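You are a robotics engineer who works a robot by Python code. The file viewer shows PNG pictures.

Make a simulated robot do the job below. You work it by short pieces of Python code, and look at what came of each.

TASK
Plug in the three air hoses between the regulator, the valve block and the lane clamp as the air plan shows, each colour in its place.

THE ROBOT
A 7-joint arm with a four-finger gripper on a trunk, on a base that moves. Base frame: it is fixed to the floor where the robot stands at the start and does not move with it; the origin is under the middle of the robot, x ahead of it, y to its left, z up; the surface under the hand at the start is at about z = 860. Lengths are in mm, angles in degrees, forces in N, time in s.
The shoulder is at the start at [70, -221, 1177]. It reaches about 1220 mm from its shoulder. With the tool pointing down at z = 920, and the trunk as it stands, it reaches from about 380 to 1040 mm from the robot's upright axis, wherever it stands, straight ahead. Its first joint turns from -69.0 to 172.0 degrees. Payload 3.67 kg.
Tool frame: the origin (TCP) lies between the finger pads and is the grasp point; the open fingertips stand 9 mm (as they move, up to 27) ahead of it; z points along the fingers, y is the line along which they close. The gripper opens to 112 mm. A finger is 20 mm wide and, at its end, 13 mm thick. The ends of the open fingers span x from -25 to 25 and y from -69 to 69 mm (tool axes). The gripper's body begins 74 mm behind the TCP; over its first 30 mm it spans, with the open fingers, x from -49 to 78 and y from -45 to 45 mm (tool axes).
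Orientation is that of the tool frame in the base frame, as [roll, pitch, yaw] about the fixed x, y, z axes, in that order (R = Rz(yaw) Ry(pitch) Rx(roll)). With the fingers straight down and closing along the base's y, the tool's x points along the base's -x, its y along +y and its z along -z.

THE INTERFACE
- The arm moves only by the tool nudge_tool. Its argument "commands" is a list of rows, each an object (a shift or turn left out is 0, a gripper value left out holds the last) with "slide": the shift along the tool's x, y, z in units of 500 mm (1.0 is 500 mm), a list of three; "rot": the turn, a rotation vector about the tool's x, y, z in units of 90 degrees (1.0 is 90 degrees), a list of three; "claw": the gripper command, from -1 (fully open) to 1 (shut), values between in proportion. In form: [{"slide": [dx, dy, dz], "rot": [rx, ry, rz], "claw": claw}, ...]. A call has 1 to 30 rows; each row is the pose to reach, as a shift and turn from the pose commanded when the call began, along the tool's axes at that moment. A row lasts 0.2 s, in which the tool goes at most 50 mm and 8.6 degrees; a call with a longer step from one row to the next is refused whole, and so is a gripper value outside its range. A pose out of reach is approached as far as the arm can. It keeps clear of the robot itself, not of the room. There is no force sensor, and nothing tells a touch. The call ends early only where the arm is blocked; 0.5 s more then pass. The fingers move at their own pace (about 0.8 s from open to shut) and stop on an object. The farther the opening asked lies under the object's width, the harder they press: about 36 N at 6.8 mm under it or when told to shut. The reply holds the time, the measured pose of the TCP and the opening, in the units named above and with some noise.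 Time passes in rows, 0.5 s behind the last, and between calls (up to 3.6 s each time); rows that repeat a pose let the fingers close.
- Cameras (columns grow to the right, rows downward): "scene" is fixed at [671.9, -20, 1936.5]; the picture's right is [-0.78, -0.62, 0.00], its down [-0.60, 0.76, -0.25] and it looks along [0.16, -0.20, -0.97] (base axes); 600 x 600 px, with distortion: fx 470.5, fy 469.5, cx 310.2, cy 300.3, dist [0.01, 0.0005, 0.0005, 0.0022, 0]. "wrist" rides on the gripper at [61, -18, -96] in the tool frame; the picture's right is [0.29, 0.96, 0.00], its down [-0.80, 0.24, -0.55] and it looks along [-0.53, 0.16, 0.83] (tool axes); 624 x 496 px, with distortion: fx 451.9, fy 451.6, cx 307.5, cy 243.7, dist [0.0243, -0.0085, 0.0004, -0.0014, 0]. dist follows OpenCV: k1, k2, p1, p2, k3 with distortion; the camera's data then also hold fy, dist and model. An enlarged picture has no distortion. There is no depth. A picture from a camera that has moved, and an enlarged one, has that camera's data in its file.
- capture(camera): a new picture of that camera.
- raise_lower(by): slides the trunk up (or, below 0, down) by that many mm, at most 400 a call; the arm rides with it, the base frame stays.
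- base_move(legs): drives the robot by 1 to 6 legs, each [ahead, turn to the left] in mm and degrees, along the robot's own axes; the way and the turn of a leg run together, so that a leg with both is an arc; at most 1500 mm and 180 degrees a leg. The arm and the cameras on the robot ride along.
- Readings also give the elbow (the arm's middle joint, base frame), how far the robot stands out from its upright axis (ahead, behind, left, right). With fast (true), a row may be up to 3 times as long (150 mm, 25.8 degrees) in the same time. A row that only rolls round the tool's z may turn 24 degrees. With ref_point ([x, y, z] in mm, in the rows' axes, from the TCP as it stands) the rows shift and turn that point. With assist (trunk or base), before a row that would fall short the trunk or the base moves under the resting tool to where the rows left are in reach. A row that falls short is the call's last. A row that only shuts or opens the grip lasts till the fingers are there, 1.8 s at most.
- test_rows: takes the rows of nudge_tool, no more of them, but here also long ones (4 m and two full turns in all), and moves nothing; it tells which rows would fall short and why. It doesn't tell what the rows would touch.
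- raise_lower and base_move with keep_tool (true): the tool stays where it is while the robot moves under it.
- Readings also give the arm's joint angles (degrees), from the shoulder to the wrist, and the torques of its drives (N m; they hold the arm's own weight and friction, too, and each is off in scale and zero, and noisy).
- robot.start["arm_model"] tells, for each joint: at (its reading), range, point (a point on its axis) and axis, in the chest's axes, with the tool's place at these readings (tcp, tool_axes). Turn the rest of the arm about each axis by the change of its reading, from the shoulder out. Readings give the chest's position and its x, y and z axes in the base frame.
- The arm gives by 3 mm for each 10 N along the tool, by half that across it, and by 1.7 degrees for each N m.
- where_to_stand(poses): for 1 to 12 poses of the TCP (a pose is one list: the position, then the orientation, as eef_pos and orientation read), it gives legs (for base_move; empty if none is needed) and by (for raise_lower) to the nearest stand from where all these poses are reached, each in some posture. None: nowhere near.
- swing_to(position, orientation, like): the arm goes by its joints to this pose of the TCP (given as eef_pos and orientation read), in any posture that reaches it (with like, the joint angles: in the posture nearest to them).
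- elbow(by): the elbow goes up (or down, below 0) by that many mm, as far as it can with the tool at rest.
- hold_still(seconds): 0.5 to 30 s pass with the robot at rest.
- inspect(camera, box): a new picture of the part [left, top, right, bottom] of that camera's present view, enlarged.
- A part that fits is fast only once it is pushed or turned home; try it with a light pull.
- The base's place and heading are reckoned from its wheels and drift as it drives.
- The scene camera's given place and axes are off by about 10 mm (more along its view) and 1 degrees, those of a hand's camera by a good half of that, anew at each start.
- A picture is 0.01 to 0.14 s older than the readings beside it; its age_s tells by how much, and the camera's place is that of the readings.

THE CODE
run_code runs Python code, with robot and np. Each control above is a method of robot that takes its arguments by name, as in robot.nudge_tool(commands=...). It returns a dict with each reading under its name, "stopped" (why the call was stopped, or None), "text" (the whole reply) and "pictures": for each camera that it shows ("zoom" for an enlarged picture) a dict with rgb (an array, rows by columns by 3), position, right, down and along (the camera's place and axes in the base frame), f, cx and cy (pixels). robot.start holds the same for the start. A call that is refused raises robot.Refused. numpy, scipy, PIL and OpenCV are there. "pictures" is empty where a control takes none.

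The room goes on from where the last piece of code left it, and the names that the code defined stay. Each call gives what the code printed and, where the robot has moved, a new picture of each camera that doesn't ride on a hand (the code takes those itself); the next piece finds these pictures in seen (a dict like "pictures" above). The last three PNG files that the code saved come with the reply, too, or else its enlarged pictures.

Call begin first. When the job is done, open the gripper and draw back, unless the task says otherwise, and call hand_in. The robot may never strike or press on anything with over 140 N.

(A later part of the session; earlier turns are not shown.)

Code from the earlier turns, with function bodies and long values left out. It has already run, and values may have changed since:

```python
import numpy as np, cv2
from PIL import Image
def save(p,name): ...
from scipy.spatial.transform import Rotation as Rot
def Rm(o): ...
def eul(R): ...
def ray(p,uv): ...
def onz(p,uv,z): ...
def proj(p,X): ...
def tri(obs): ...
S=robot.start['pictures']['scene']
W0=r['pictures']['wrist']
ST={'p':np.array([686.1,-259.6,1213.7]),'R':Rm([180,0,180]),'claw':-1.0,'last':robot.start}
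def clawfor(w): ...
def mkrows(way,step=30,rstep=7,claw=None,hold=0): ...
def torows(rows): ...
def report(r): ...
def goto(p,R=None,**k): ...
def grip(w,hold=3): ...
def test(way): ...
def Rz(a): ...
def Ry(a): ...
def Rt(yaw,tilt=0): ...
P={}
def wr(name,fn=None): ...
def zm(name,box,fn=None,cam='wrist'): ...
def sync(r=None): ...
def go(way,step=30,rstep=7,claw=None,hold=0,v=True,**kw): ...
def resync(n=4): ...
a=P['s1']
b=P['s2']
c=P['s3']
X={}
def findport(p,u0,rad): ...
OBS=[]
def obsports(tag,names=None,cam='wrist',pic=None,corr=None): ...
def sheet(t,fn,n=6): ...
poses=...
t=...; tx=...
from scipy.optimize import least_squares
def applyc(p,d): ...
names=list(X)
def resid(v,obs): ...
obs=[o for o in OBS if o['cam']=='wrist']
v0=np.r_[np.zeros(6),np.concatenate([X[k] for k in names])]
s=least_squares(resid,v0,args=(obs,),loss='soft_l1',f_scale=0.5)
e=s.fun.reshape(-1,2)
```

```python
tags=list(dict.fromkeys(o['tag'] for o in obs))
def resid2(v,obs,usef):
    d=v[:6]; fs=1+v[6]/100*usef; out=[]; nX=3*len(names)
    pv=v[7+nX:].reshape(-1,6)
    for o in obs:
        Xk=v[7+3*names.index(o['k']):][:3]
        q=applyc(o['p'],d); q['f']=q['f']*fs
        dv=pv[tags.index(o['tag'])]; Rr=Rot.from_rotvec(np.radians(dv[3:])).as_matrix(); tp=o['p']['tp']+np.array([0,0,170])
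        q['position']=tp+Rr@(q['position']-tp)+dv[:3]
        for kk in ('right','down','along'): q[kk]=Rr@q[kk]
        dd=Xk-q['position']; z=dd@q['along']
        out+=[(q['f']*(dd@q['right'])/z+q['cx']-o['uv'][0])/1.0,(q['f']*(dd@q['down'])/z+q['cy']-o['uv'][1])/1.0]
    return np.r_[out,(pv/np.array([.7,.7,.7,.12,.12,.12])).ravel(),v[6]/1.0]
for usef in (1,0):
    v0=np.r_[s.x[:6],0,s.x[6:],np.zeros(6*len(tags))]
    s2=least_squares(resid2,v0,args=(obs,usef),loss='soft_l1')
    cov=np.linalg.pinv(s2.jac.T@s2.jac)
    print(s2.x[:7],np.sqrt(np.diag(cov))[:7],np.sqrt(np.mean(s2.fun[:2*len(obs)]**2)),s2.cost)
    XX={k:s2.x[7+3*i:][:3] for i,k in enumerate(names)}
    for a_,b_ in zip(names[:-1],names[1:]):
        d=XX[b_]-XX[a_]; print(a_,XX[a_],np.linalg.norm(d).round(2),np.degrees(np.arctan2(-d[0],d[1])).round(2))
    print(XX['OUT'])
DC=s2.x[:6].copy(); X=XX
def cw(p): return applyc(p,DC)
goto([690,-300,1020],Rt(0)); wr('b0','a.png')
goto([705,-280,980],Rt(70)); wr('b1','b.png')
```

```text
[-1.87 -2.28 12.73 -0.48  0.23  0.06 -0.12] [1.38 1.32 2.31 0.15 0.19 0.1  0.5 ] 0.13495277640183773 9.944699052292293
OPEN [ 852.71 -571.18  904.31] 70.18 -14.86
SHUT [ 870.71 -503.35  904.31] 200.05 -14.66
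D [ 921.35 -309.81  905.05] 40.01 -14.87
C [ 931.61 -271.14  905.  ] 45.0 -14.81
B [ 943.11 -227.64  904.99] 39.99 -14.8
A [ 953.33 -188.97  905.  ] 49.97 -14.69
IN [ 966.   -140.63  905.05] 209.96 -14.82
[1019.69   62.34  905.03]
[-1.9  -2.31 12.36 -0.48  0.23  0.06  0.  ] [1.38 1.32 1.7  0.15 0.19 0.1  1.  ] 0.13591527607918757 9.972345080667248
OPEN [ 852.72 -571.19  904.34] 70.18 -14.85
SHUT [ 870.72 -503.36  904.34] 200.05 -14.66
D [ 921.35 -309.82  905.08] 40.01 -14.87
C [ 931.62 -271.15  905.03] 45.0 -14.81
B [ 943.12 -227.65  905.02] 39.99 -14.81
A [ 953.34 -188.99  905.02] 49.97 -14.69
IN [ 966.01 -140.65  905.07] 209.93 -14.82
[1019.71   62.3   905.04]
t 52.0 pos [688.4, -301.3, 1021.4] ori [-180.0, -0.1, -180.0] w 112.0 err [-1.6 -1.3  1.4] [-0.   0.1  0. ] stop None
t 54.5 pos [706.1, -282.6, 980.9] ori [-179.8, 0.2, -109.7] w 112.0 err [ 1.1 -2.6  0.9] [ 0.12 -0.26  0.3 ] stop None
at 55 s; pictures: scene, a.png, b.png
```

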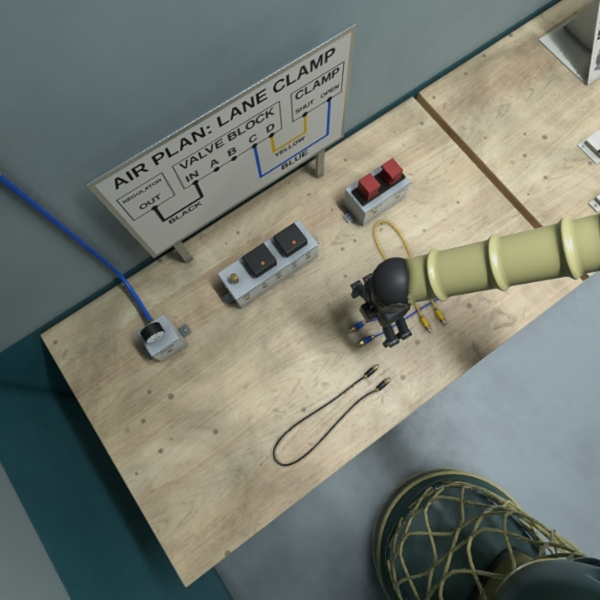

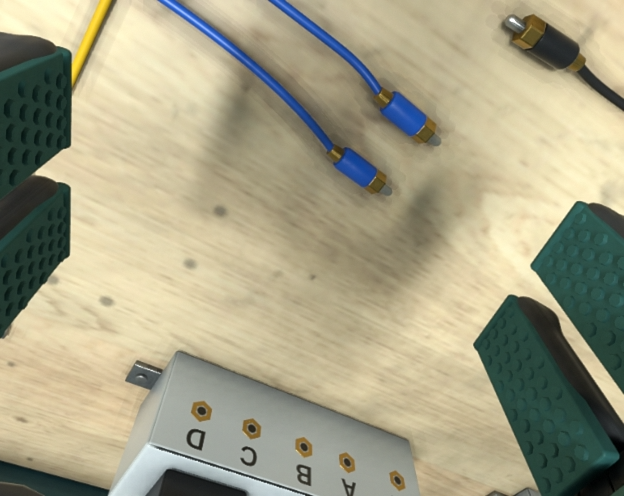

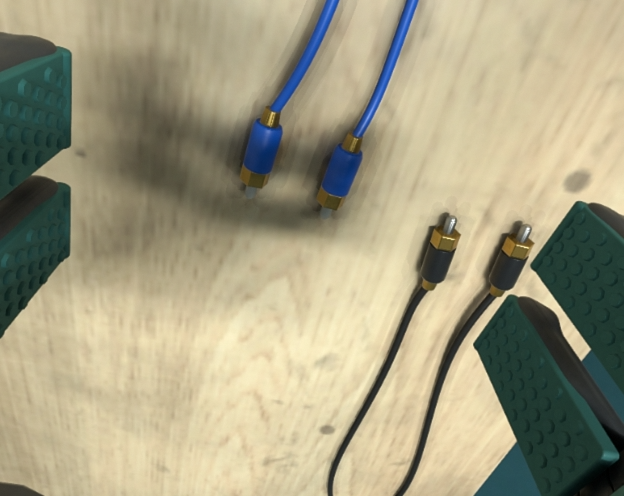

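```python
zm('pb1',[220,90,380,230],'a.png')
goto([690,-255,940],Rt(-15),hold=2); p=wr('b2','b.png')
u=proj(cw(p),[715,-255,868]); print(u)
zm('pb2',[u[0]-90,u[1]-75,u[0]+90,u[1]+70],'c.png')
```

```text
t 57.7 pos [691.1, -256.6, 941.0] ori [179.8, -0.1, 165.0] w 112.0 err [ 1.1 -1.6  1. ] [ 0.22  0.04 -0.  ] stop None
[311.15 192.01]
at 58 s; pictures: scene, a.png, b.png, c.png
```

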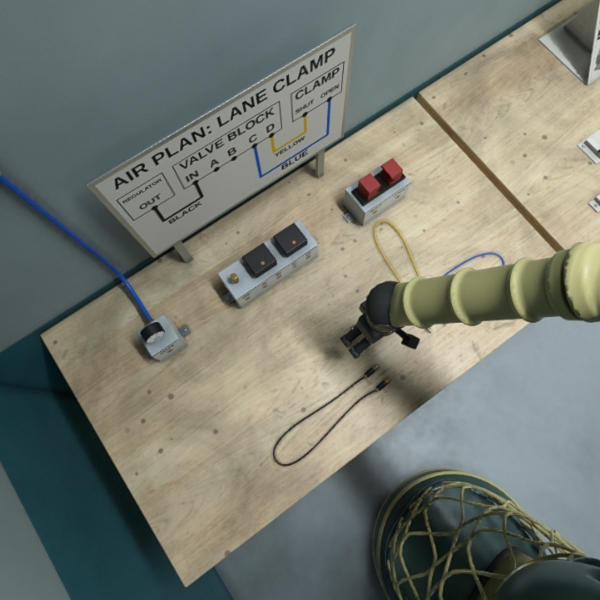

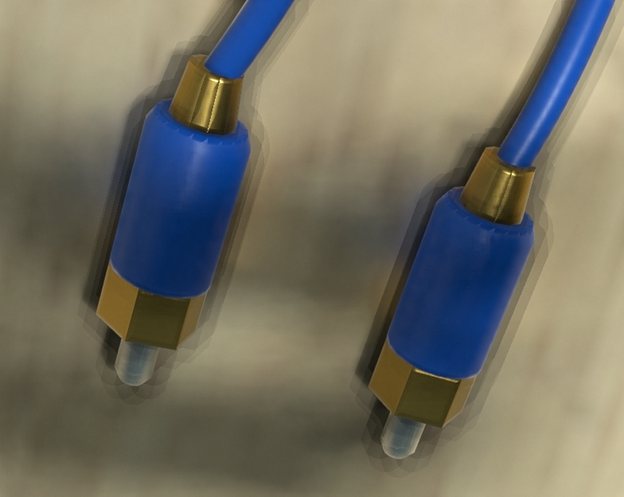

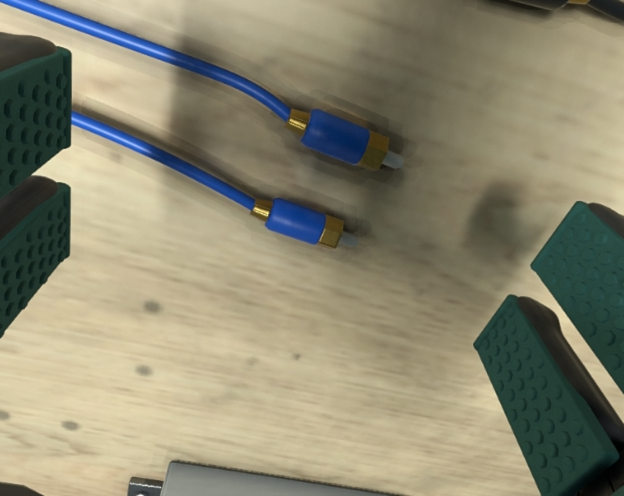

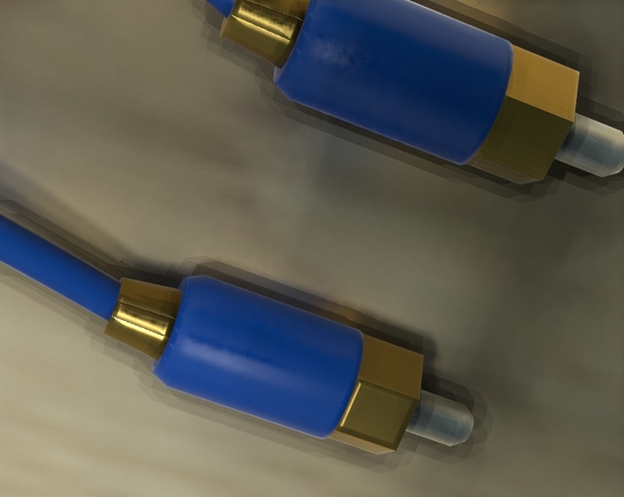

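```python
a=cw(P['pb1']);b=cw(P['pb2'])
for n,(u,v) in dict(f1=((127,341),(396,453)),f2=((176,348),(420,402)),b1=((139,291),(335,430)),b2=((191,298),(358,381)),tip=((132,380),(472,426))).items():
    print(n,tri([(a,u),(b,v)]))
pts=[onz(b,u,867.5) for u in [(473,426),(412,408),(347,388),(171,328),(114,307)]]
for q in pts: print(q,np.linalg.norm(q-pts[0]))
d=pts[0]-pts[-1]; print(np.degrees(np.arctan2(d[1],d[0])))
o,v1=ray(b,(283,304));o,v2=ray(b,(248,412)); print('dia',np.arccos(v1@v2)*np.linalg.norm(onz(b,(265,358),867.5)-o))
o,v1=ray(b,(448,398));o,v2=ray(b,(435,440)); print('stem',np.arccos(v1@v2)*np.linalg.norm(pts[0]-o))
def tocam(p):
    q=cw(p); R=p['tR']; 
    q['position']=R.T@(q['position']-p['tp'])
    for k in ('right','down','along'): q[k]=R.T@q[k]
    return q
CT=tocam(P['b2']); print(CT['position'],CT['right'],CT['down'],CT['along'])
def ony(p,uv,y):
    o,v=ray(p,uv); return o+v*(y-o[1])/v[1]
for uv in [(378,120),(350,187),(435,212),(378,295),(335,220),(317,270),(330,392)]: print(uv,ony(CT,uv,8.25))
for uv in [(421,133),(391,198),(497,228),(440,308),(380,229),(354,280),(383,400)]: print(uv,ony(CT,uv,20.25))
for uv in [(580,202),(532,265),(510,296),(474,345)]: print(uv,ony(CT,uv,56))
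```

```text
f1 (array([ 738.14, -244.41,  873.25]), [0.25, 0.25])
f2 (array([ 732.05, -241.9 ,  871.2 ]), [0.34, 0.34])
b1 (array([ 735.55, -251.63,  872.8 ]), [0.02, 0.02])
b2 (array([ 729.18, -249.38,  871.49]), [0.28, 0.28])
tip (array([ 739.55, -234.27,  865.08]), [0.13, 0.13])
[ 738.05 -234.43  867.5 ] 0.0
[ 735.61 -242.12  867.5 ] 8.061561999808996
[ 732.95 -250.18  867.5 ] 16.551385727242316
[ 725.15 -271.29  867.5 ] 39.0477045607171
[ 722.51 -277.89  867.5 ] 46.15153588242934
70.32012633491948
dia 13.52161058224189
stem 5.409857575539325
[ 55.56 -17.9  -84.59] [ 0.29  0.96 -0.  ] [-0.79  0.24 -0.56] [-0.54  0.16  0.83]
(378, 120) [26.49  8.25 19.14]
(350, 187) [ 7.53  8.25 20.59]
(435, 212) [ 30.44   8.25 -30.16]
(378, 295) [ 10.73   8.25 -25.73]
(335, 220) [-4.24  8.25 22.73]
(317, 270) [-21.01   8.25  20.94]
(330, 392) [-15.31   8.25 -26.23]
(421, 133) [25.66 20.25 22.06]
(391, 198) [ 6.86 20.25 22.19]
(497, 228) [ 28.87  20.25 -26.44]
(440, 308) [ 10.39  20.25 -24.83]
(380, 229) [-1.82 20.25 19.85]
(354, 280) [-22.02  20.25  21.77]
(383, 400) [-16.29  20.25 -24.82]
(580, 202) [25.52 56.    6.11]
(532, 265) [ 6.4  56.    6.68]
(510, 296) [-4.13 56.    6.53]
(474, 345) [-23.55  56.     6.71]
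at 58 s; pictures: none, as the robot has not moved
```

```python
Image.fromarray(np.hstack([P['e1']['rgb'],P['e4']['rgb']])).save('a.png')
Image.fromarray(np.hstack([P['d5']['rgb'],P['d7']['rgb']])).save('b.png')
Image.fromarray(np.hstack([P['d0']['rgb'],P['d3']['rgb']])).save('c.png')
for x in (-28,-31,-34): print(proj(CT,[x,0,17]),proj(CT,[x-8.5,0,17]))
```

```text
[283.05 290.08] [275.73 310.88]
[280.41 297.58] [273.25 317.9 ]
[277.83 304.9 ] [270.84 324.76]
at 58 s; pictures: a.png, b.png, c.png
```

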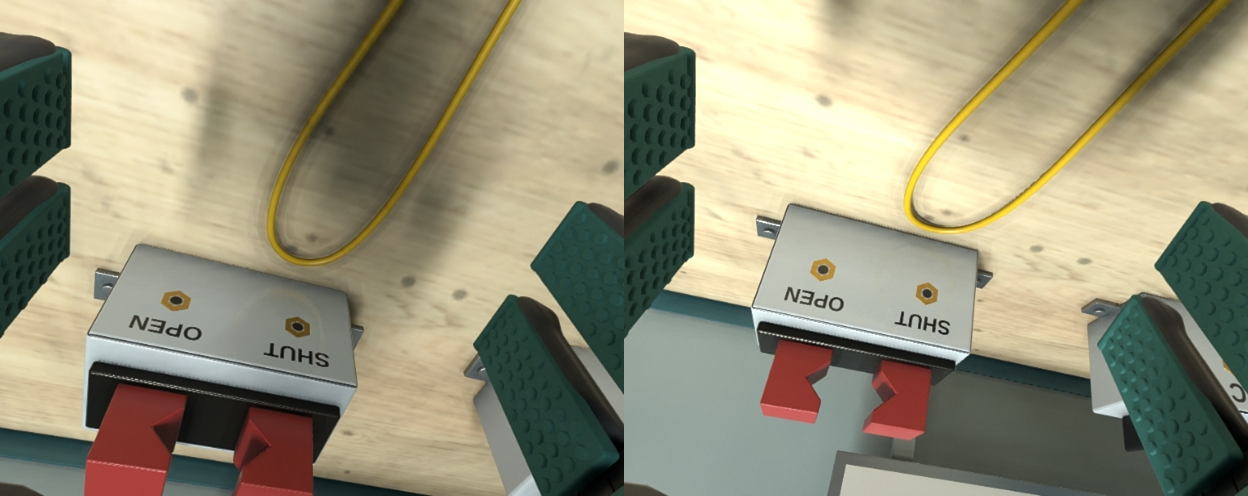

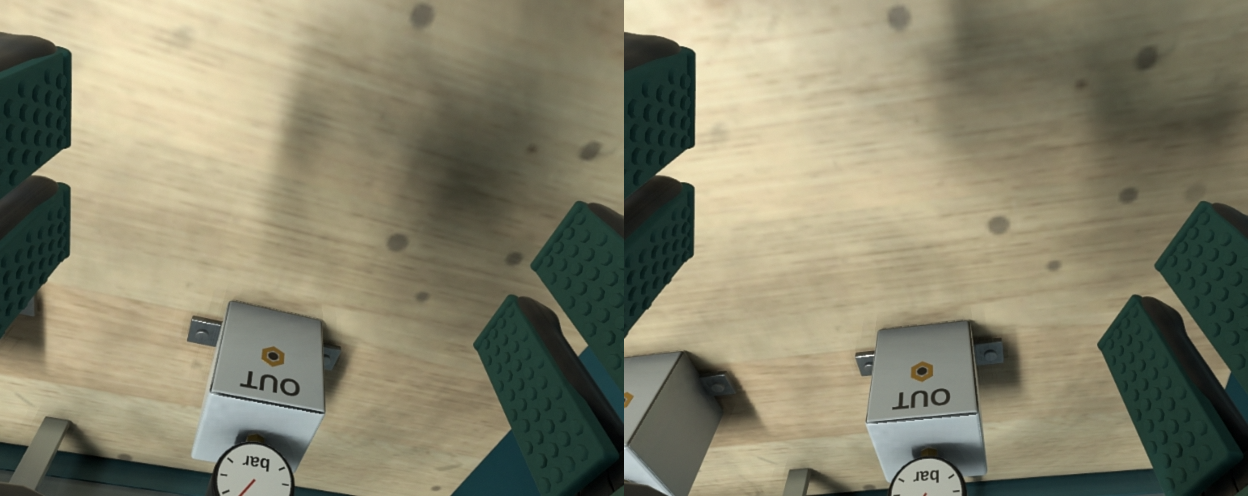

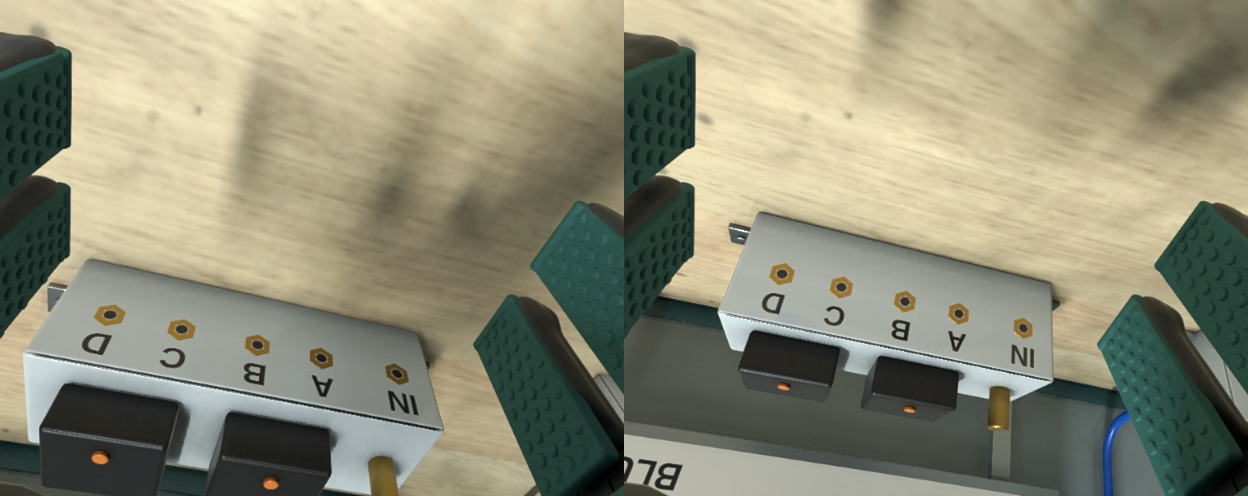

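```python
YAW=-14.8; N=Rz(YAW)@np.array([1.,0,0]); L=Rz(YAW)@np.array([0,1.,0]); Z=np.array([0,0,1.])
def rel(Xp,k): d=Xp-X[k]; return np.array([d@N,d@L,Xp[2]])
for n,k,o in [('jaw','OPEN',[('e1',(86,459)),('e4',(760-624,403))]),('clamptop','OPEN',[('e1',(88,335)),('e4',(752-624,308))]),('sol','D',[('d0',(41,431)),('d3',(739-624,365))]),('knob','D',[('d0',(99,457)),('d3',(783-624,386))]),('gauge','OUT',[('d5',(254,480)),('d7',(927-624,495))]),('blockfoot','D',[('d0',(89,260)),('d3',(759-624,212))])]:
    q,e=tri([(cw(P[t]),uv) for t,uv in o]); print(n,rel(q,k),e)
for k in ['OPEN','SHUT','D','C','IN','OUT']:
    print(k,test([(X[k]-N*80+Z*100,Rt(YAW)),(X[k]-N*25+Z*17,Rt(YAW))]))
goto([790,-230,930],Rt(-15),claw=clawfor(14))
r=goto([790,-230,892],hold=2)
for z in np.arange(890,880,-1.5):
    r=goto([790,-230,z],hold=2,v=False); print(z,r['eef_pos'],r['joint torques'],r['gripper_width'])
    if r['eef_pos'][2]-z>2.5: break
wr('touch','a.png')
r=goto([790,-230,930])
```

```text
jaw [ 19.93 -15.06 987.11] [0.25, 0.25]
clamptop [  0.31 -33.63 939.42] [0.07, 0.07]
sol [ 24.83 -10.26 963.2 ] [1.12, 1.12]
knob [ 25.01  19.7  971.23] [0.9, 0.9]
gauge [ 21.23   0.09 973.25] [1.05, 1.05]
blockfoot [  1.25 -28.03 862.43] [1.29, 1.29]
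OPEN every row is in reach
SHUT every row is in reach
D every row is in reach
C every row is in reach
IN every row is in reach
OUT every row is in reach
t 59.0 pos [791.6, -231.9, 929.9] ori [-179.8, -0.1, 165.1] w 13.6 err [ 1.6 -1.9 -0.1] [-0.17  0.15  0.1 ] stop None
t 60.3 pos [790.7, -231.7, 893.5] ori [179.9, 0.1, 165.1] w 13.6 err [ 0.7 -1.7  1.5] [ 0.07 -0.12  0.1 ] stop None
890.0 [791.8, -232.0, 891.1] [42.47, -6.02, 0.63, -11.15, -0.3, 0.13, -0.01] 13.6
888.5 [790.2, -231.7, 888.9] [43.2, -5.53, 1.24, -11.51, -0.32, 0.2, -0.01] 13.6
887.0 [790.7, -231.3, 887.5] [42.76, -5.87, 0.59, -11.38, -0.31, 0.16, -0.02] 13.6
885.5 [790.5, -231.6, 886.8] [40.64, -5.84, 0.58, -11.08, -0.46, 0.23, 0.0] 13.6
884.0 [790.5, -231.6, 886.8] [40.12, -5.92, -0.37, -10.2, -0.47, 0.56, 0.07] 13.6
t 65.4 pos [791.4, -232.5, 930.6] ori [179.9, 0.1, 165.0] w 13.6 err [ 1.4 -2.5  0.6] [ 0.07 -0.12  0.  ] stop None
at 65 s; pictures: scene, a.png
```

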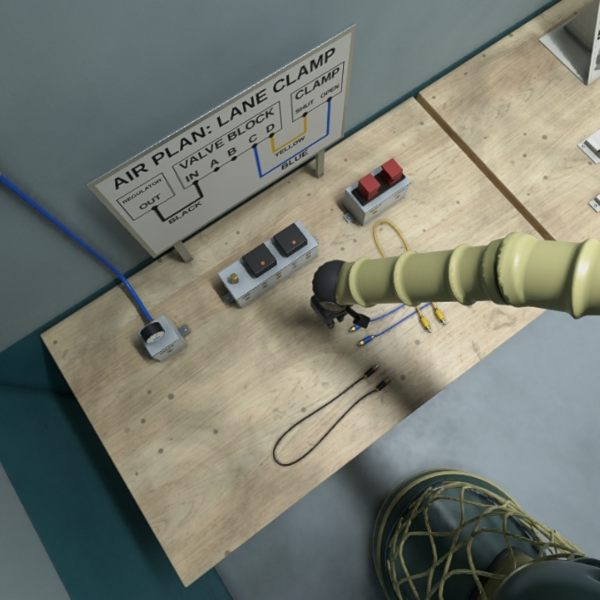

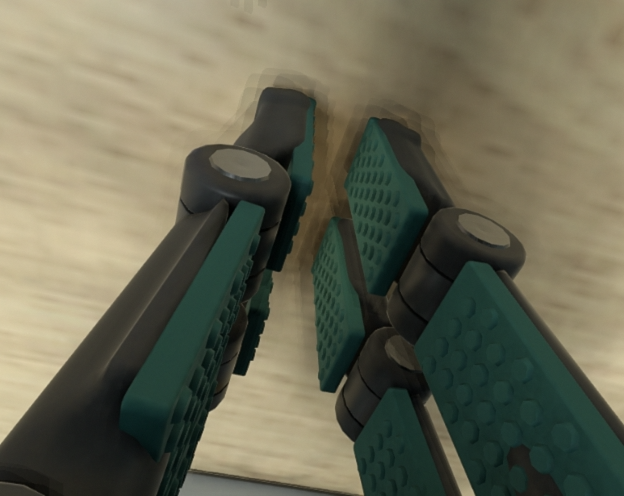

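```python
def dirv(yaw,pitch=0): return Rz(yaw)@np.array([np.cos(np.radians(pitch)),0,np.sin(np.radians(pitch))])
def circ(c,a,r,n=48):
    e1=np.cross(a,[0.1,0.05,1]);e1/=np.linalg.norm(e1);e2=np.cross(a,e1)
    t=np.linspace(0,2*np.pi,n+1); return c+r*(np.outer(np.cos(t),e1)+np.outer(np.sin(t),e2))
def projs(p,Xs):
    d=np.array(Xs,float)-p['position']
    c=np.c_[d@p['right'],d@p['down'],d@p['along']]
    K=np.array([[p['f'],0,p['cx']],[0,p.get('fy',p['f']),p['cy']],[0,0,1.]])
    return cv2.projectPoints(c,np.zeros(3),np.zeros(3),K,np.array(p.get('dist',np.zeros(5)),float))[0][:,0]
def poly(im,uv,col): cv2.polylines(im,[np.round(np.array(uv)*16).astype(np.int32)],False,col,1,cv2.LINE_AA,4)
PROF=[(8.8,1.5),(7.3,2.75),(0,2.75),(0,7),(-8,7),(-29.5,7),(-31,5.8),(-38,3.5)]
def drawplug(im,p,h,a,col=(255,0,0),prof=None):
    prof=prof or PROF
    for s_,r_ in prof: poly(im,projs(p,circ(h+a*s_,a,r_)),col)
    return im
def settle(p,R=None,tol=0.4,n=4,v=True):
    # closed loop on the measured pose
    p=np.array(p,float); R=ST['R'] if R is None else R
    for i in range(n):
        r=ST['last']; e=p-np.array(r['eef_pos']); er=Rot.from_matrix(R@Rm(r['orientation']).T)
        if np.linalg.norm(e)<tol and er.magnitude()<np.radians(0.3): break
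        goto(ST['p']+e*0.9,ST['R'] if er.magnitude()<np.radians(0.3) else er.as_matrix()@ST['R'],hold=1,v=False)
    r=ST['last']
    if v: print('settled',r['eef_pos'],r['orientation'],'err',np.array(r['eef_pos'])-p,'w',r['gripper_width'])
    return r
h=np.array([735.9,-242.2,867]); yaw=70.3; a_=dirv(yaw)
tcp=h-31*a_; tcp[2]=912
goto([tcp[0],tcp[1],945],Rt(yaw),claw=clawfor(28))
goto(tcp,hold=1); settle(tcp,Rt(yaw))
p=wr('h1','a.png'); u=proj(cw(p),h-12*a_)
z=zm('h1z',[u[0]-90,u[1]-80,u[0]+90,u[1]+70]); Image.fromarray(drawplug(z['rgb'].copy(),cw(z),h,a_)).save('b.png')
```

```text
t 68.4 pos [726.8, -273.8, 946.0] ori [-179.8, 0.0, -109.3] w 27.5 err [ 1.35 -2.41  1.  ] [-0.07 -0.19  0.4 ] stop None
t 69.3 pos [726.9, -274.4, 911.6] ori [-179.8, -0.1, -109.4] w 27.5 err [ 1.45 -3.01 -0.4 ] [-0.16 -0.16  0.3 ] stop None
settled [726.0, -270.2, 911.6] [-180.0, 0.1, -109.9] err [ 0.55  1.19 -0.4 ] w 27.5
at 71 s; pictures: scene, a.png, b.png
```

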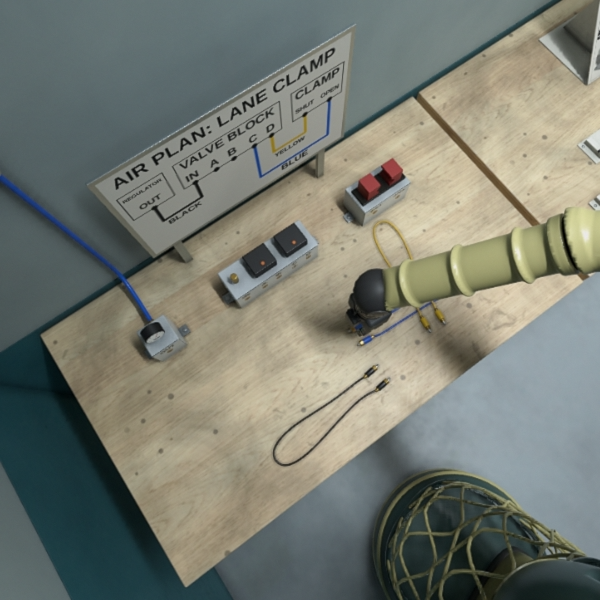

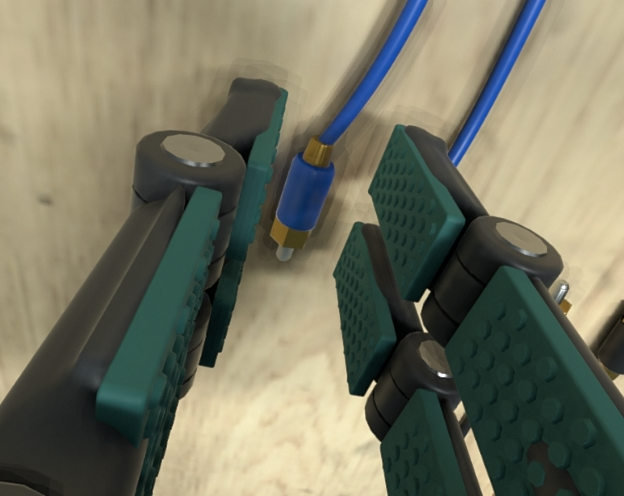

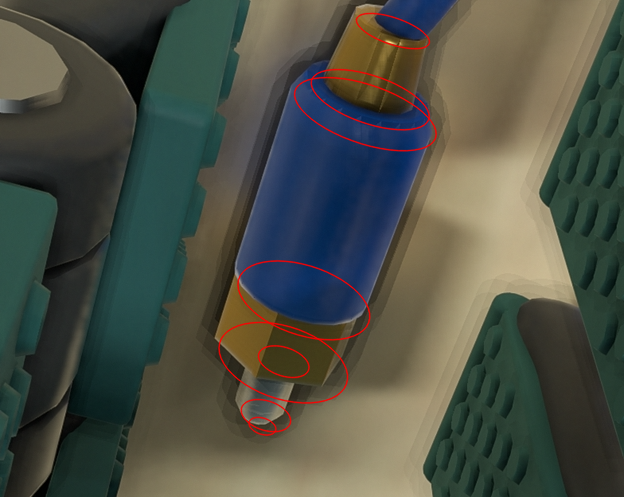

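```python
tcp=h-32*a_; tcp[2]=888
r=goto(ST['p']+tcp-np.array(ST['last']['eef_pos']),step=12,hold=1)
settle(tcp,Rt(yaw),tol=0.8,n=2)
z=zm('pre',[220,170,380,340],'a.png')
r=grip(0,hold=4); print(r['joint torques'])
z=zm('post',[220,170,380,340],'b.png')
r=goto(ST['p']+Z*40,step=15,hold=1)
z=zm('lift',[220,170,380,340],'c.png')
```

```text
t 72.2 pos [725.4, -272.4, 889.3] ori [-180.0, 0.1, -109.9] w 27.5 err [ 0.75 -1.55  1.08] [ 0.19 -0.07  0.1 ] stop None
settled [724.7, -273.4, 888.2] [-179.9, 0.1, -109.9] err [-0.41 -1.07  0.2 ] w 27.5
t 75.0 pos [724.8, -273.9, 888.6] ori [-180.0, 0.1, -109.9] w 13.9 err [ 0.93 -2.73  0.56] [ 0.19 -0.07  0.1 ] stop None
[38.76, -12.91, 5.17, -8.41, -0.37, 0.25, 0.0]
t 76.2 pos [724.3, -272.2, 928.8] ori [-180.0, 0.1, -109.9] w 14.0 err [ 0.43 -1.03  0.76] [ 0.19 -0.07  0.1 ] stop None
at 76 s; pictures: scene, a.png, b.png, c.png
```

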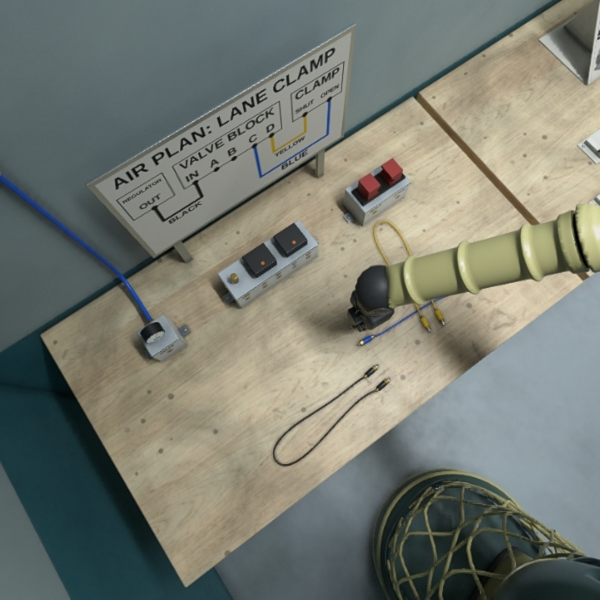

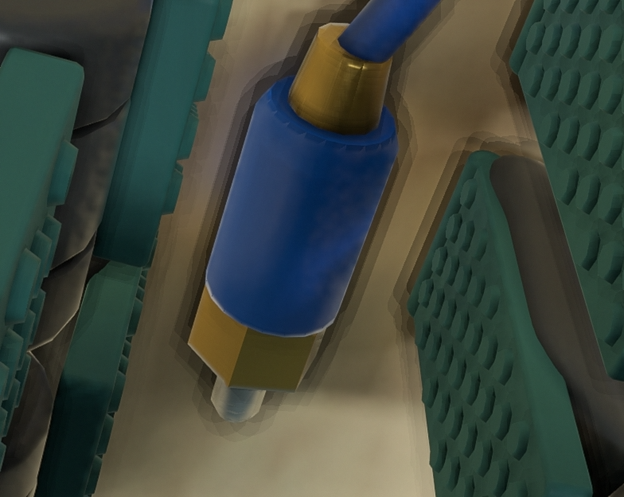

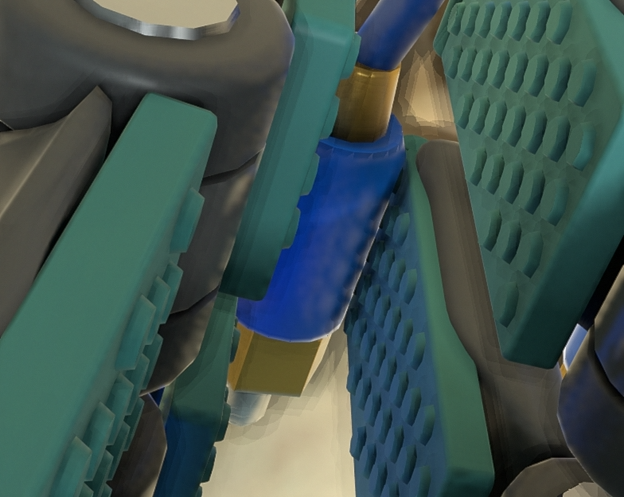

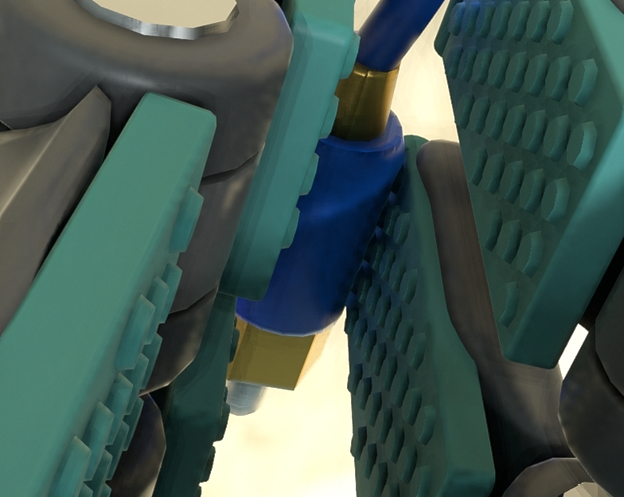

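```python
go([([740,-290,985],Rt(60)),([770,-400,1000],Rt(25)),([770,-520,980],Rt(-5)),(X['OPEN']-N*75+Z*45,Rt(YAW))],step=22,rstep=5)
wr('w','a.png')
z=zm('ih1',[240,190,370,340],'b.png')
```

```text
t 80.8 pos [782.6, -552.4, 949.6] ori [-179.9, 0.0, 165.2] w 14.0 err [ 2.39 -0.37  0.26] [-0.1   0.03  0.  ] stop None
at 81 s; pictures: scene, a.png, b.png
```

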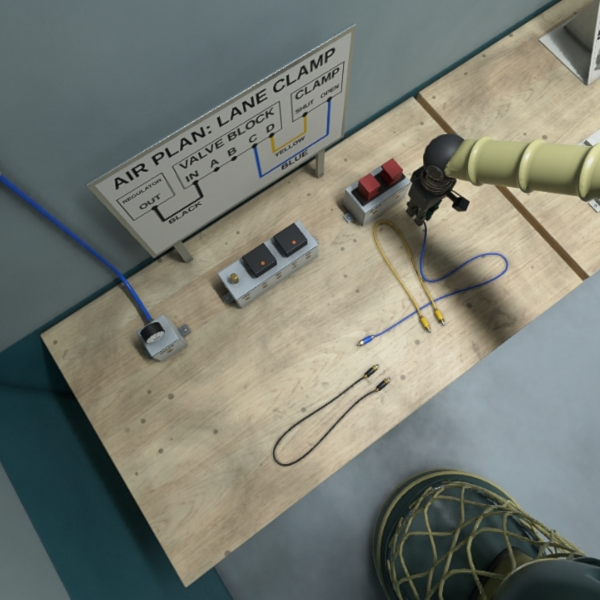

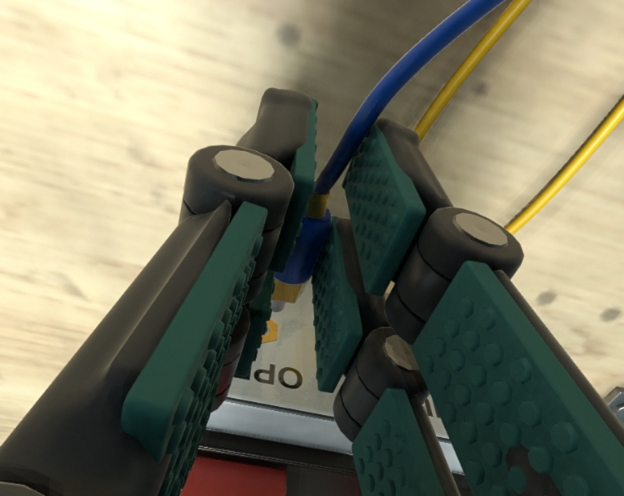

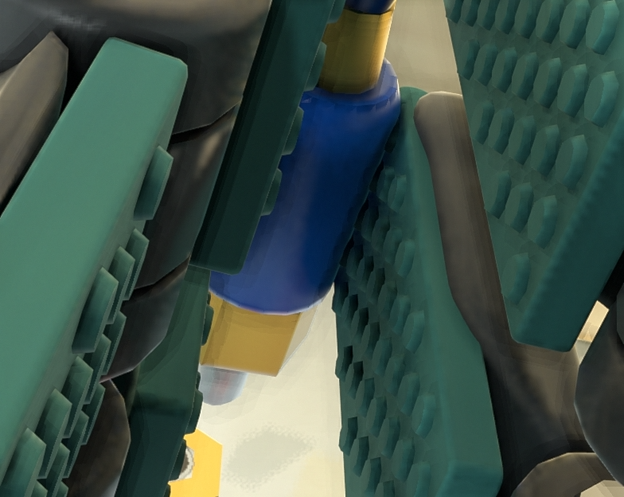

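```python
tgt=X['OPEN']-N*(32+8.8+12)+Z*21
goto(tgt,Rt(YAW),step=12,hold=1); settle(tgt,Rt(YAW),tol=0.6,n=3)
z=zm('ih2',[235,245,339,345],'a.png')
u=proj(S,X['OPEN']); print(u)
z=zm('sc2',[u[0]-25,u[1]-25,u[0]+25,u[1]+25],'b.png',cam='scene')
print(z['f'],z['rgb'].shape)
```

```text
t 82.0 pos [801.4, -559.9, 925.4] ori [-179.9, -0.1, 165.4] w 14.0 err [-0.27 -2.2   0.06] [-0.07  0.12  0.2 ] stop None
settled [802.5, -557.4, 924.7] [180.0, 0.0, 165.3] err [ 0.83  0.3  -0.64] w 14.0
[393.41 191.29]
5629.7 (600, 600, 3)
at 84 s; pictures: scene, a.png, b.png
```

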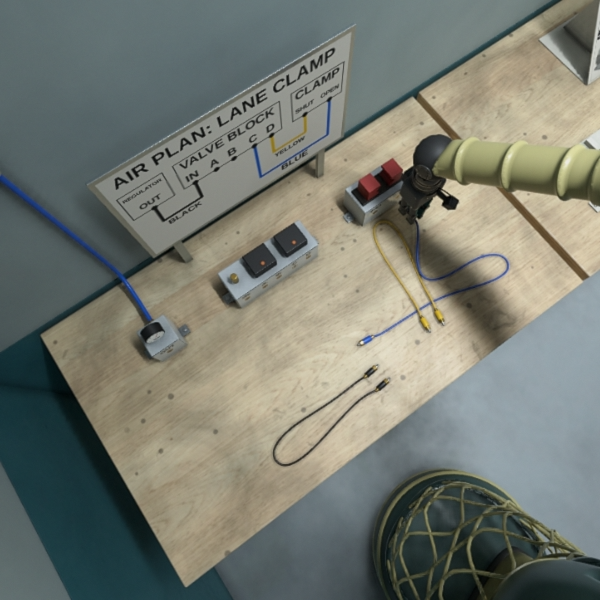

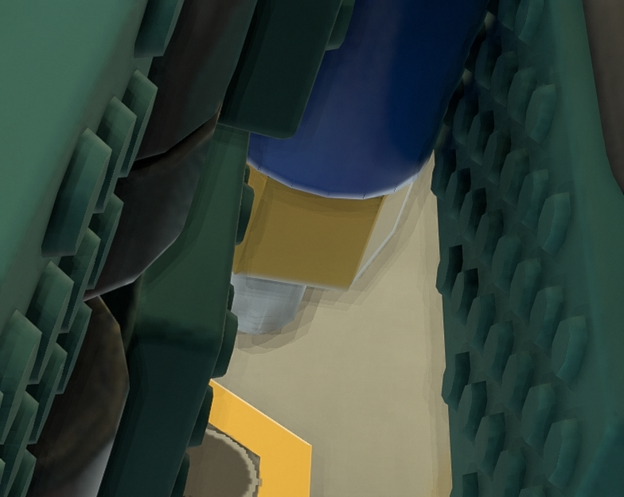

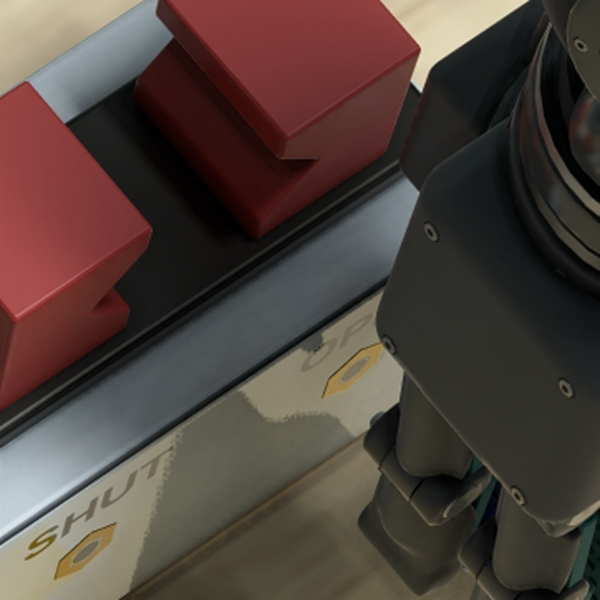

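```python
def tocam(p):
    q=cw(p); C=np.array([p['right'],p['down'],p['along']],float).T
    # fixed mount: use the nominal camera-in-tool found earlier
    q=dict(q)
    for k in ('position','right','down','along'): q[k]=CT0[k]
    return q
cs=[]
for k,p in P.items():
    if k in('s3','tmp','sg','sc2') or 'tR' not in p: continue
    q=cw(p);R=p['tR']; cs.append(np.r_[R.T@(q['position']-p['tp']),R.T@q['right'],R.T@q['down'],R.T@q['along']])
cs=np.array(cs); m=np.median(cs,0); print(m,cs.std(0))
U,_,Vt=np.linalg.svd(m[3:].reshape(3,3)); Q=U@Vt
CT0=dict(position=m[:3],right=Q[0],down=Q[1],along=Q[2])
def big(name,box,k,fn,draw=None):
    p=P[name]; im=p['rgb'][box[1]:box[3],box[0]:box[2]]
    im=cv2.resize(im,None,fx=k,fy=k,interpolation=cv2.INTER_CUBIC)
    for x in range((box[0]//20+1)*20,box[2],20):
        cv2.line(im,(int((x-box[0]+.5)*k),0),(int((x-box[0]+.5)*k),8),(255,0,0)); cv2.putText(im,str(x),(int((x-box[0])*k)-10,20),0,0.35,(255,0,0))
    for y in range((box[1]//20+1)*20,box[3],20):
        cv2.line(im,(0,int((y-box[1]+.5)*k)),(8,int((y-box[1]+.5)*k)),(255,0,0)); cv2.putText(im,str(y),(10,int((y-box[1])*k)+5),0,0.35,(255,0,0))
    Image.fromarray(im).save(fn)
big('pre',[160,250,360,440],4,'a.png'); big('ih2',[200,140,450,360],4,'b.png'); big('post',[200,280,380,440],4,'c.png')
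```

```text
[ 55.56 -18.49 -85.28   0.29   0.96  -0.    -0.79   0.24  -0.56  -0.54   0.17   0.83] [0.71 0.85 0.84 0.   0.   0.   0.   0.   0.   0.   0.   0.  ]
at 84 s; pictures: a.png, b.png, c.png
```

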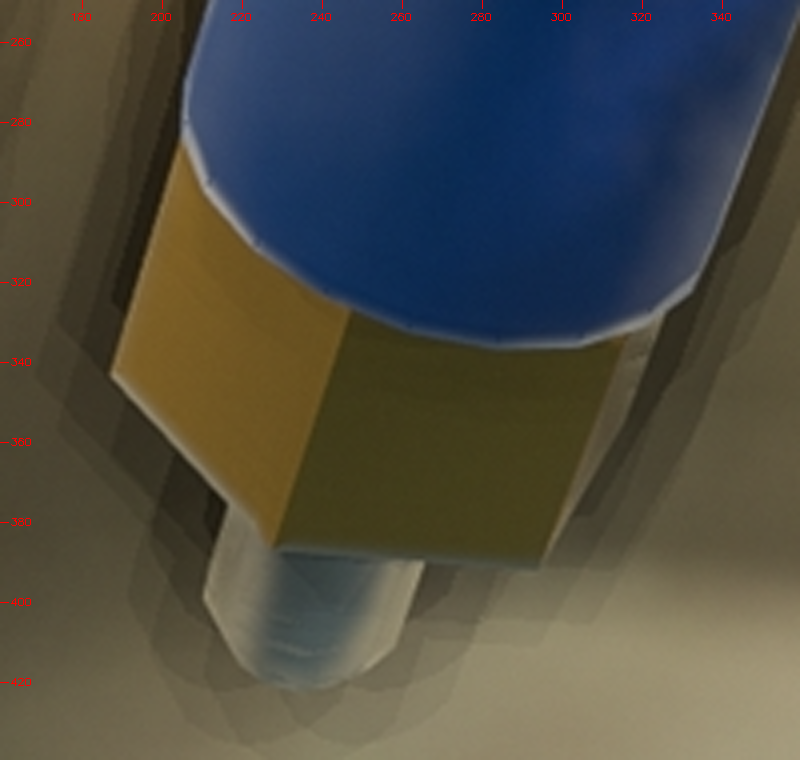

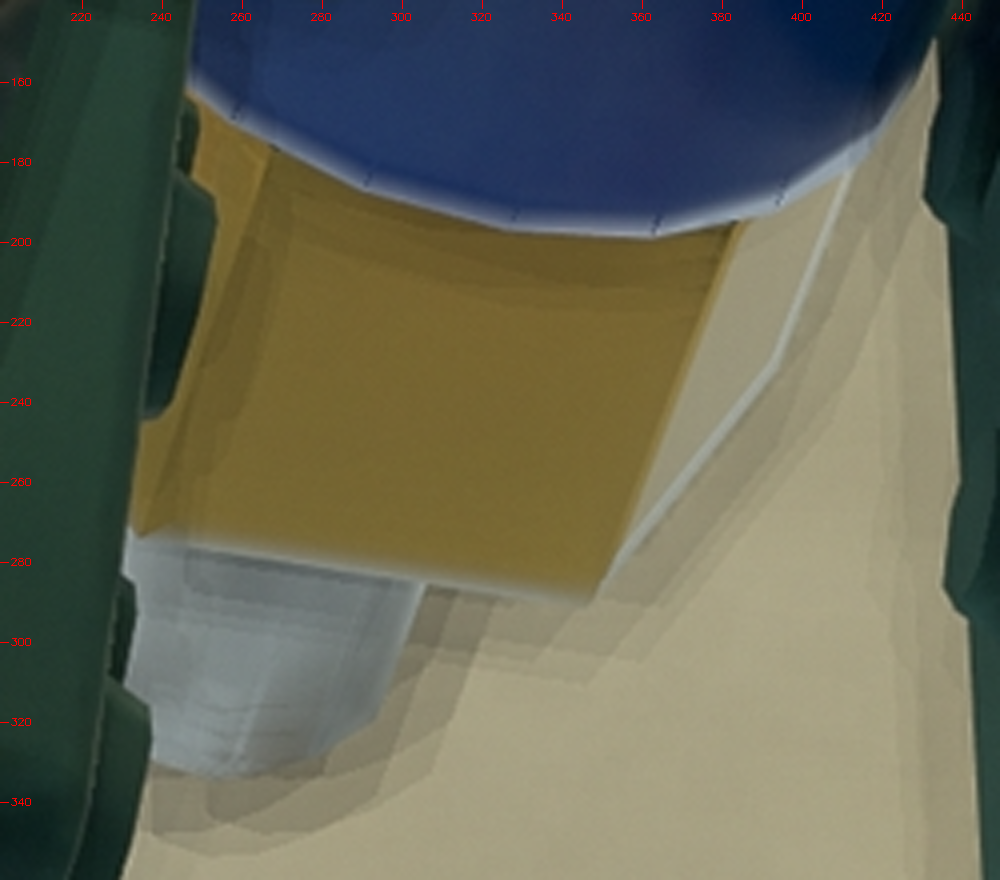

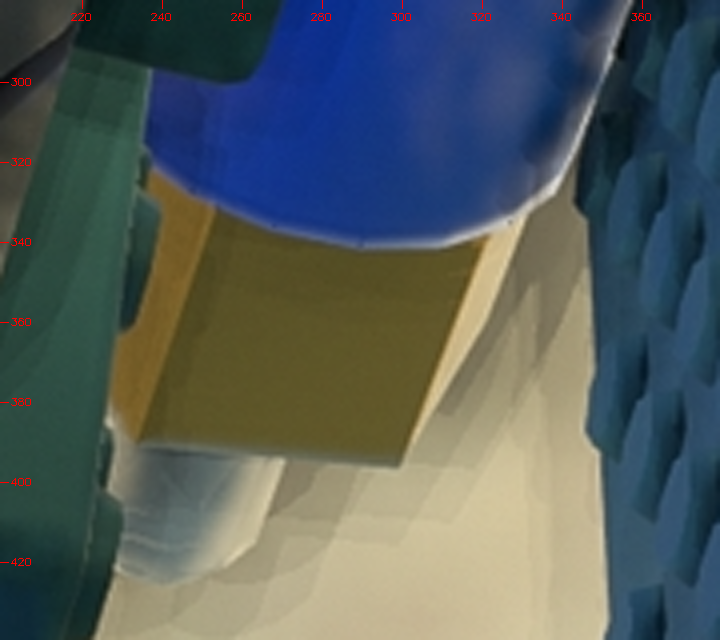

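```python
def frame(v):
    # in tool frame: nominal axis -x ; v=[hx,hy,hz,yaw,pitch(tip up +),roll]
    y,pt,ro=np.radians(v[3:6])
    a=np.array([-np.cos(y)*np.cos(pt),np.sin(y)*np.cos(pt),-np.sin(pt)])
    up=np.array([0,0,-1.]); up=up-(up@a)*a; up/=np.linalg.norm(up); rt=np.cross(up,a)
    return np.array(v[:3]),a,up,rt,ro
def pl_curves(cam,v,sh):
    h,a,up,rt,ro=frame(v); Rh,Lh,Rs,Ls,rs,ls,lt,rtip=sh; C={}
    def ring(s_,r_): t=np.linspace(0,2*np.pi,181); return h+a*s_+r_*(np.outer(np.cos(t),up)+np.outer(np.sin(t),rt))
    for i in range(4):
        t=ro+np.radians(-90+60*i); e=Rh*(np.cos(t)*up+np.sin(t)*rt)
        C['V%d'%i]=projs(cam,[h+e]); C['E%d'%i]=projs(cam,[h+e+a*s_ for s_ in (2,-12)])
    C['arc']=projs(cam,ring(-Lh,Rs)); C['rear']=projs(cam,ring(-Ls,Rs)); C['tip']=projs(cam,ring(lt,rtip)); C['sh']=projs(cam,ring(ls,rs))
    d=cam['position']-h; d=d-(d@a)*a; D=np.linalg.norm(d); d/=D; sd=np.cross(d,a)
    for nm,r_,s0,s1 in (('sil',Rs,-Lh+2,-Ls-2),('stem',rs,0,ls+1)):
        for sg,sn in ((1,'R'),(-1,'L')):
            e=r_*(d*r_/D+sg*sd*np.sqrt(1-(r_/D)**2)); C[nm+sn]=projs(cam,[h+e+a*s0,h+e+a*s1])
    return C
def dcurve(c,u):
    u=np.array(u,float)
    if len(c)==1: return list(c[0]-u)
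    A=c[:-1];B=c[1:]; t=np.clip(np.sum((u-A)*(B-A),1)/np.sum((B-A)**2,1),0,1); q=A+(B-A)*t[:,None]; d=np.linalg.norm(q-u,axis=1); i=np.argmin(d)
    t_=(B[i]-A[i]); return [d[i]*np.sign(t_[0]*(u-q[i])[1]-t_[1]*(u-q[i])[0])]
def plres(pts,v,sh):
    out=[]
    for name,lab in pts.items():
        C=pl_curves(tocam(P[name]),v,sh)
        for k,us in lab.items():
            for u in us: out+=dcurve(C[k],u)
    return np.array(out)
def plshow(name,v,sh,fn,extra=None):
    p=P[name]; im=p['rgb'].copy()
    for k,c in pl_curves(tocam(p),v,sh).items():
        if len(c)>1: poly(im,c,(255,0,0))
    if extra: extra(im,tocam(p))
    Image.fromarray(im).save(fn)
pre={'pre':dict(V0=[(187.5,343)],V1=[(227.5,386.5)],V2=[(294.5,391.5)],E0=[(205,286)],E1=[(247,327)],E2=[(316,334)],E3=[(325,327)],
 arc=[(206,282),(212,298),(224,312),(242,324),(262,332),(284,337),(306,336),(323,330),(334,321)],silR=[(359,255),(396,150)],silL=[(212,250),(255,115)],
 stemL=[(216,376),(210,398)],stemR=[(266,390),(259,407)],tip=[(224,419),(236,422)],rear=[(300,135),(350,148),(385,143)])}
zpl=P['pre']['tp'][2]-867
def f(x): return np.r_[plres(pre,x[:6],x[6:]),(x[2]-zpl)*50,x[4]*5,(x[6:]-[7,8,7,29.5,2.75,7.3,8.8,1.5])*0.3]
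s3=least_squares(f,np.r_[-31,0,zpl,0,0,-10,7,8,7,29.5,2.75,7.3,8.8,1.5]); print(s3.x,np.sqrt(np.mean(s3.fun**2)))
SH=s3.x[6:].copy(); plshow('pre',s3.x[:6],SH,'a.png')
ih={'ih2':dict(V1=[(234,274)],V2=[(348,290)],V3=[(395,231)],E1=[(268,177)],E2=[(384,196)],E3=[(413,182)],arc=[(248,162),(258,170),(290,187),(328,198),(363,200),(394,193),(418,176)],stemR=[(307,286),(294,319)],tip=[(255,334),(238,330)])}
def fitin(ih,x0,zs=None):
    s4=least_squares(lambda x: np.r_[plres(ih,x,SH)],x0); cov=np.linalg.inv(s4.jac.T@s4.jac)
    h,a,*_=frame(s4.x); print('pose',s4.x,'sd',np.sqrt(np.diag(cov)),'rms',np.sqrt(np.mean(s4.fun**2)),'tip',h+a*SH[6]); return s4.x
vin=fitin(ih,s3.x[:6]); plshow('ih2',vin,SH,'b.png'); plshow('ih1',vin,SH,'c.png')
```

```text
[-31.86  -0.39  21.2    0.64  -0.01  11.33   6.98   7.84   6.86  30.14   2.71   7.3    9.31   1.46] 0.8497866951987655
pose [-32.15   0.33  22.44   0.01  -1.95   5.53] sd [0.5  0.12 0.58 0.17 0.23 0.32] rms 0.6031010788771435 tip [-41.46   0.33  22.75]
at 84 s; pictures: a.png, b.png, c.png
```

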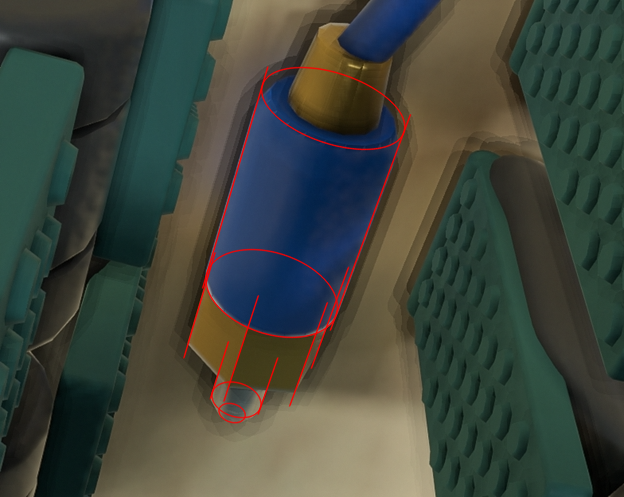

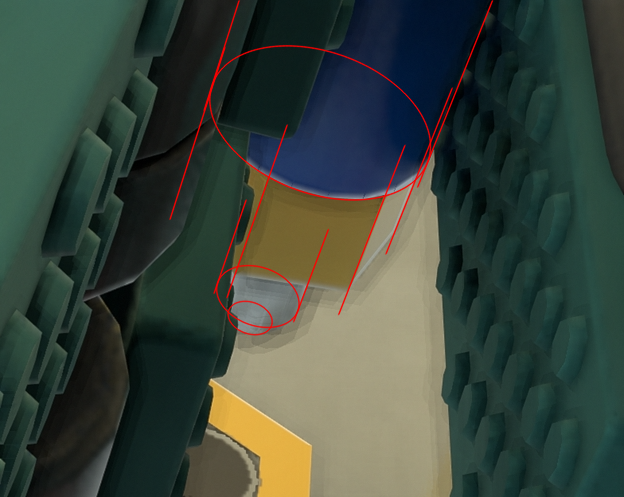

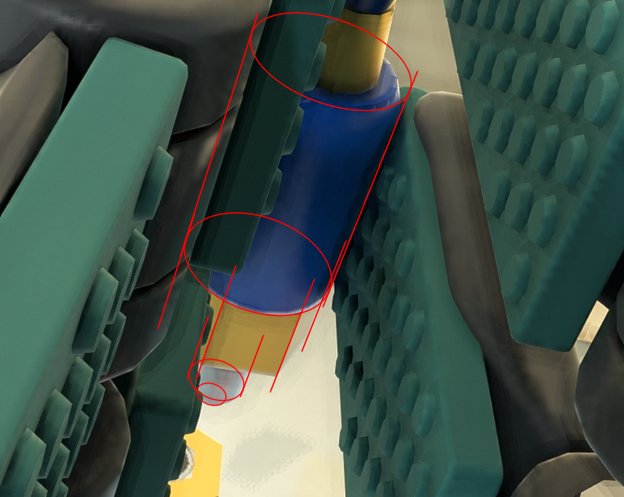

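```python
# port hexagon size from a clean earlier view
def onface(p,uv,k):
    o,v=ray(p,uv); q=o+v*((X[k]-o)@N)/(v@N); d=q-X[k]; return np.array([d@L,d[2]])
o=[o for o in OBS if o['tag']=='e1' and o['k']=='OPEN'][0]
c0=np.floor(o['uv']); q=cw(o['p']); cc=onface(q,o['uv'],'OPEN')
for uv in [(409-400,116),(440-400,57),(522-400,42),(590-400,88),(570-400,150),(480-400,164),(463-400,99),(540-400,101)]:
    d=onface(q,c0-100+np.array(uv),'OPEN')-cc; print(d,np.linalg.norm(d).round(2))
def portcurves(c,RH=9.0,rh=3.3):
    t=np.radians(np.arange(7)*60); t2=np.linspace(0,2*np.pi,61)
    return c+RH*(np.outer(np.cos(t),L)+np.outer(np.sin(t),Z)), c+rh*(np.outer(np.cos(t2),L)+np.outer(np.sin(t2),Z))
z=zm('ih3',[225,270,329,370]); im=z['rgb'].copy()
for c in portcurves(X['OPEN']): poly(im,projs(cw(z),c),(255,0,0))
Image.fromarray(im).save('a.png'); save(z,'b.png')
def toolpose(p):
    q=cw(p); C=np.array([q['right'],q['down'],q['along']]).T; C0=np.array([CT0['right'],CT0['down'],CT0['along']]).T
    R=C@C0.T; return q['position']-R@CT0['position'],R
tp,tR=toolpose(z); print(tp,eul(tR),ST['last']['eef_pos'], robot.hold_still(seconds=0.5)['eef_pos'])
h,a,*_=frame(vin); tip=tp+tR@(h+a*SH[6]); print('tip rel',rel(tip,'OPEN')-[0,0,X['OPEN'][2]])
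```

```text
[-7.26  4.55] 8.57
[-6.6  -3.97] 7.7
[ 0.05 -8.44] 8.44
[ 7.46 -4.22] 8.57
[7.43 4.47] 8.67
[0.18 8.64] 8.64
[-3.26  0.89] 3.38
[ 3.43 -1.03] 3.58
[ 802.68 -557.96  923.19] [-179.97   -0.14  165.27] [802.5, -557.4, 924.7] [802.6, -557.3, 924.7]
tip rel [-10.35   0.37  -4.  ]
at 84 s; pictures: scene, a.png, b.png
```

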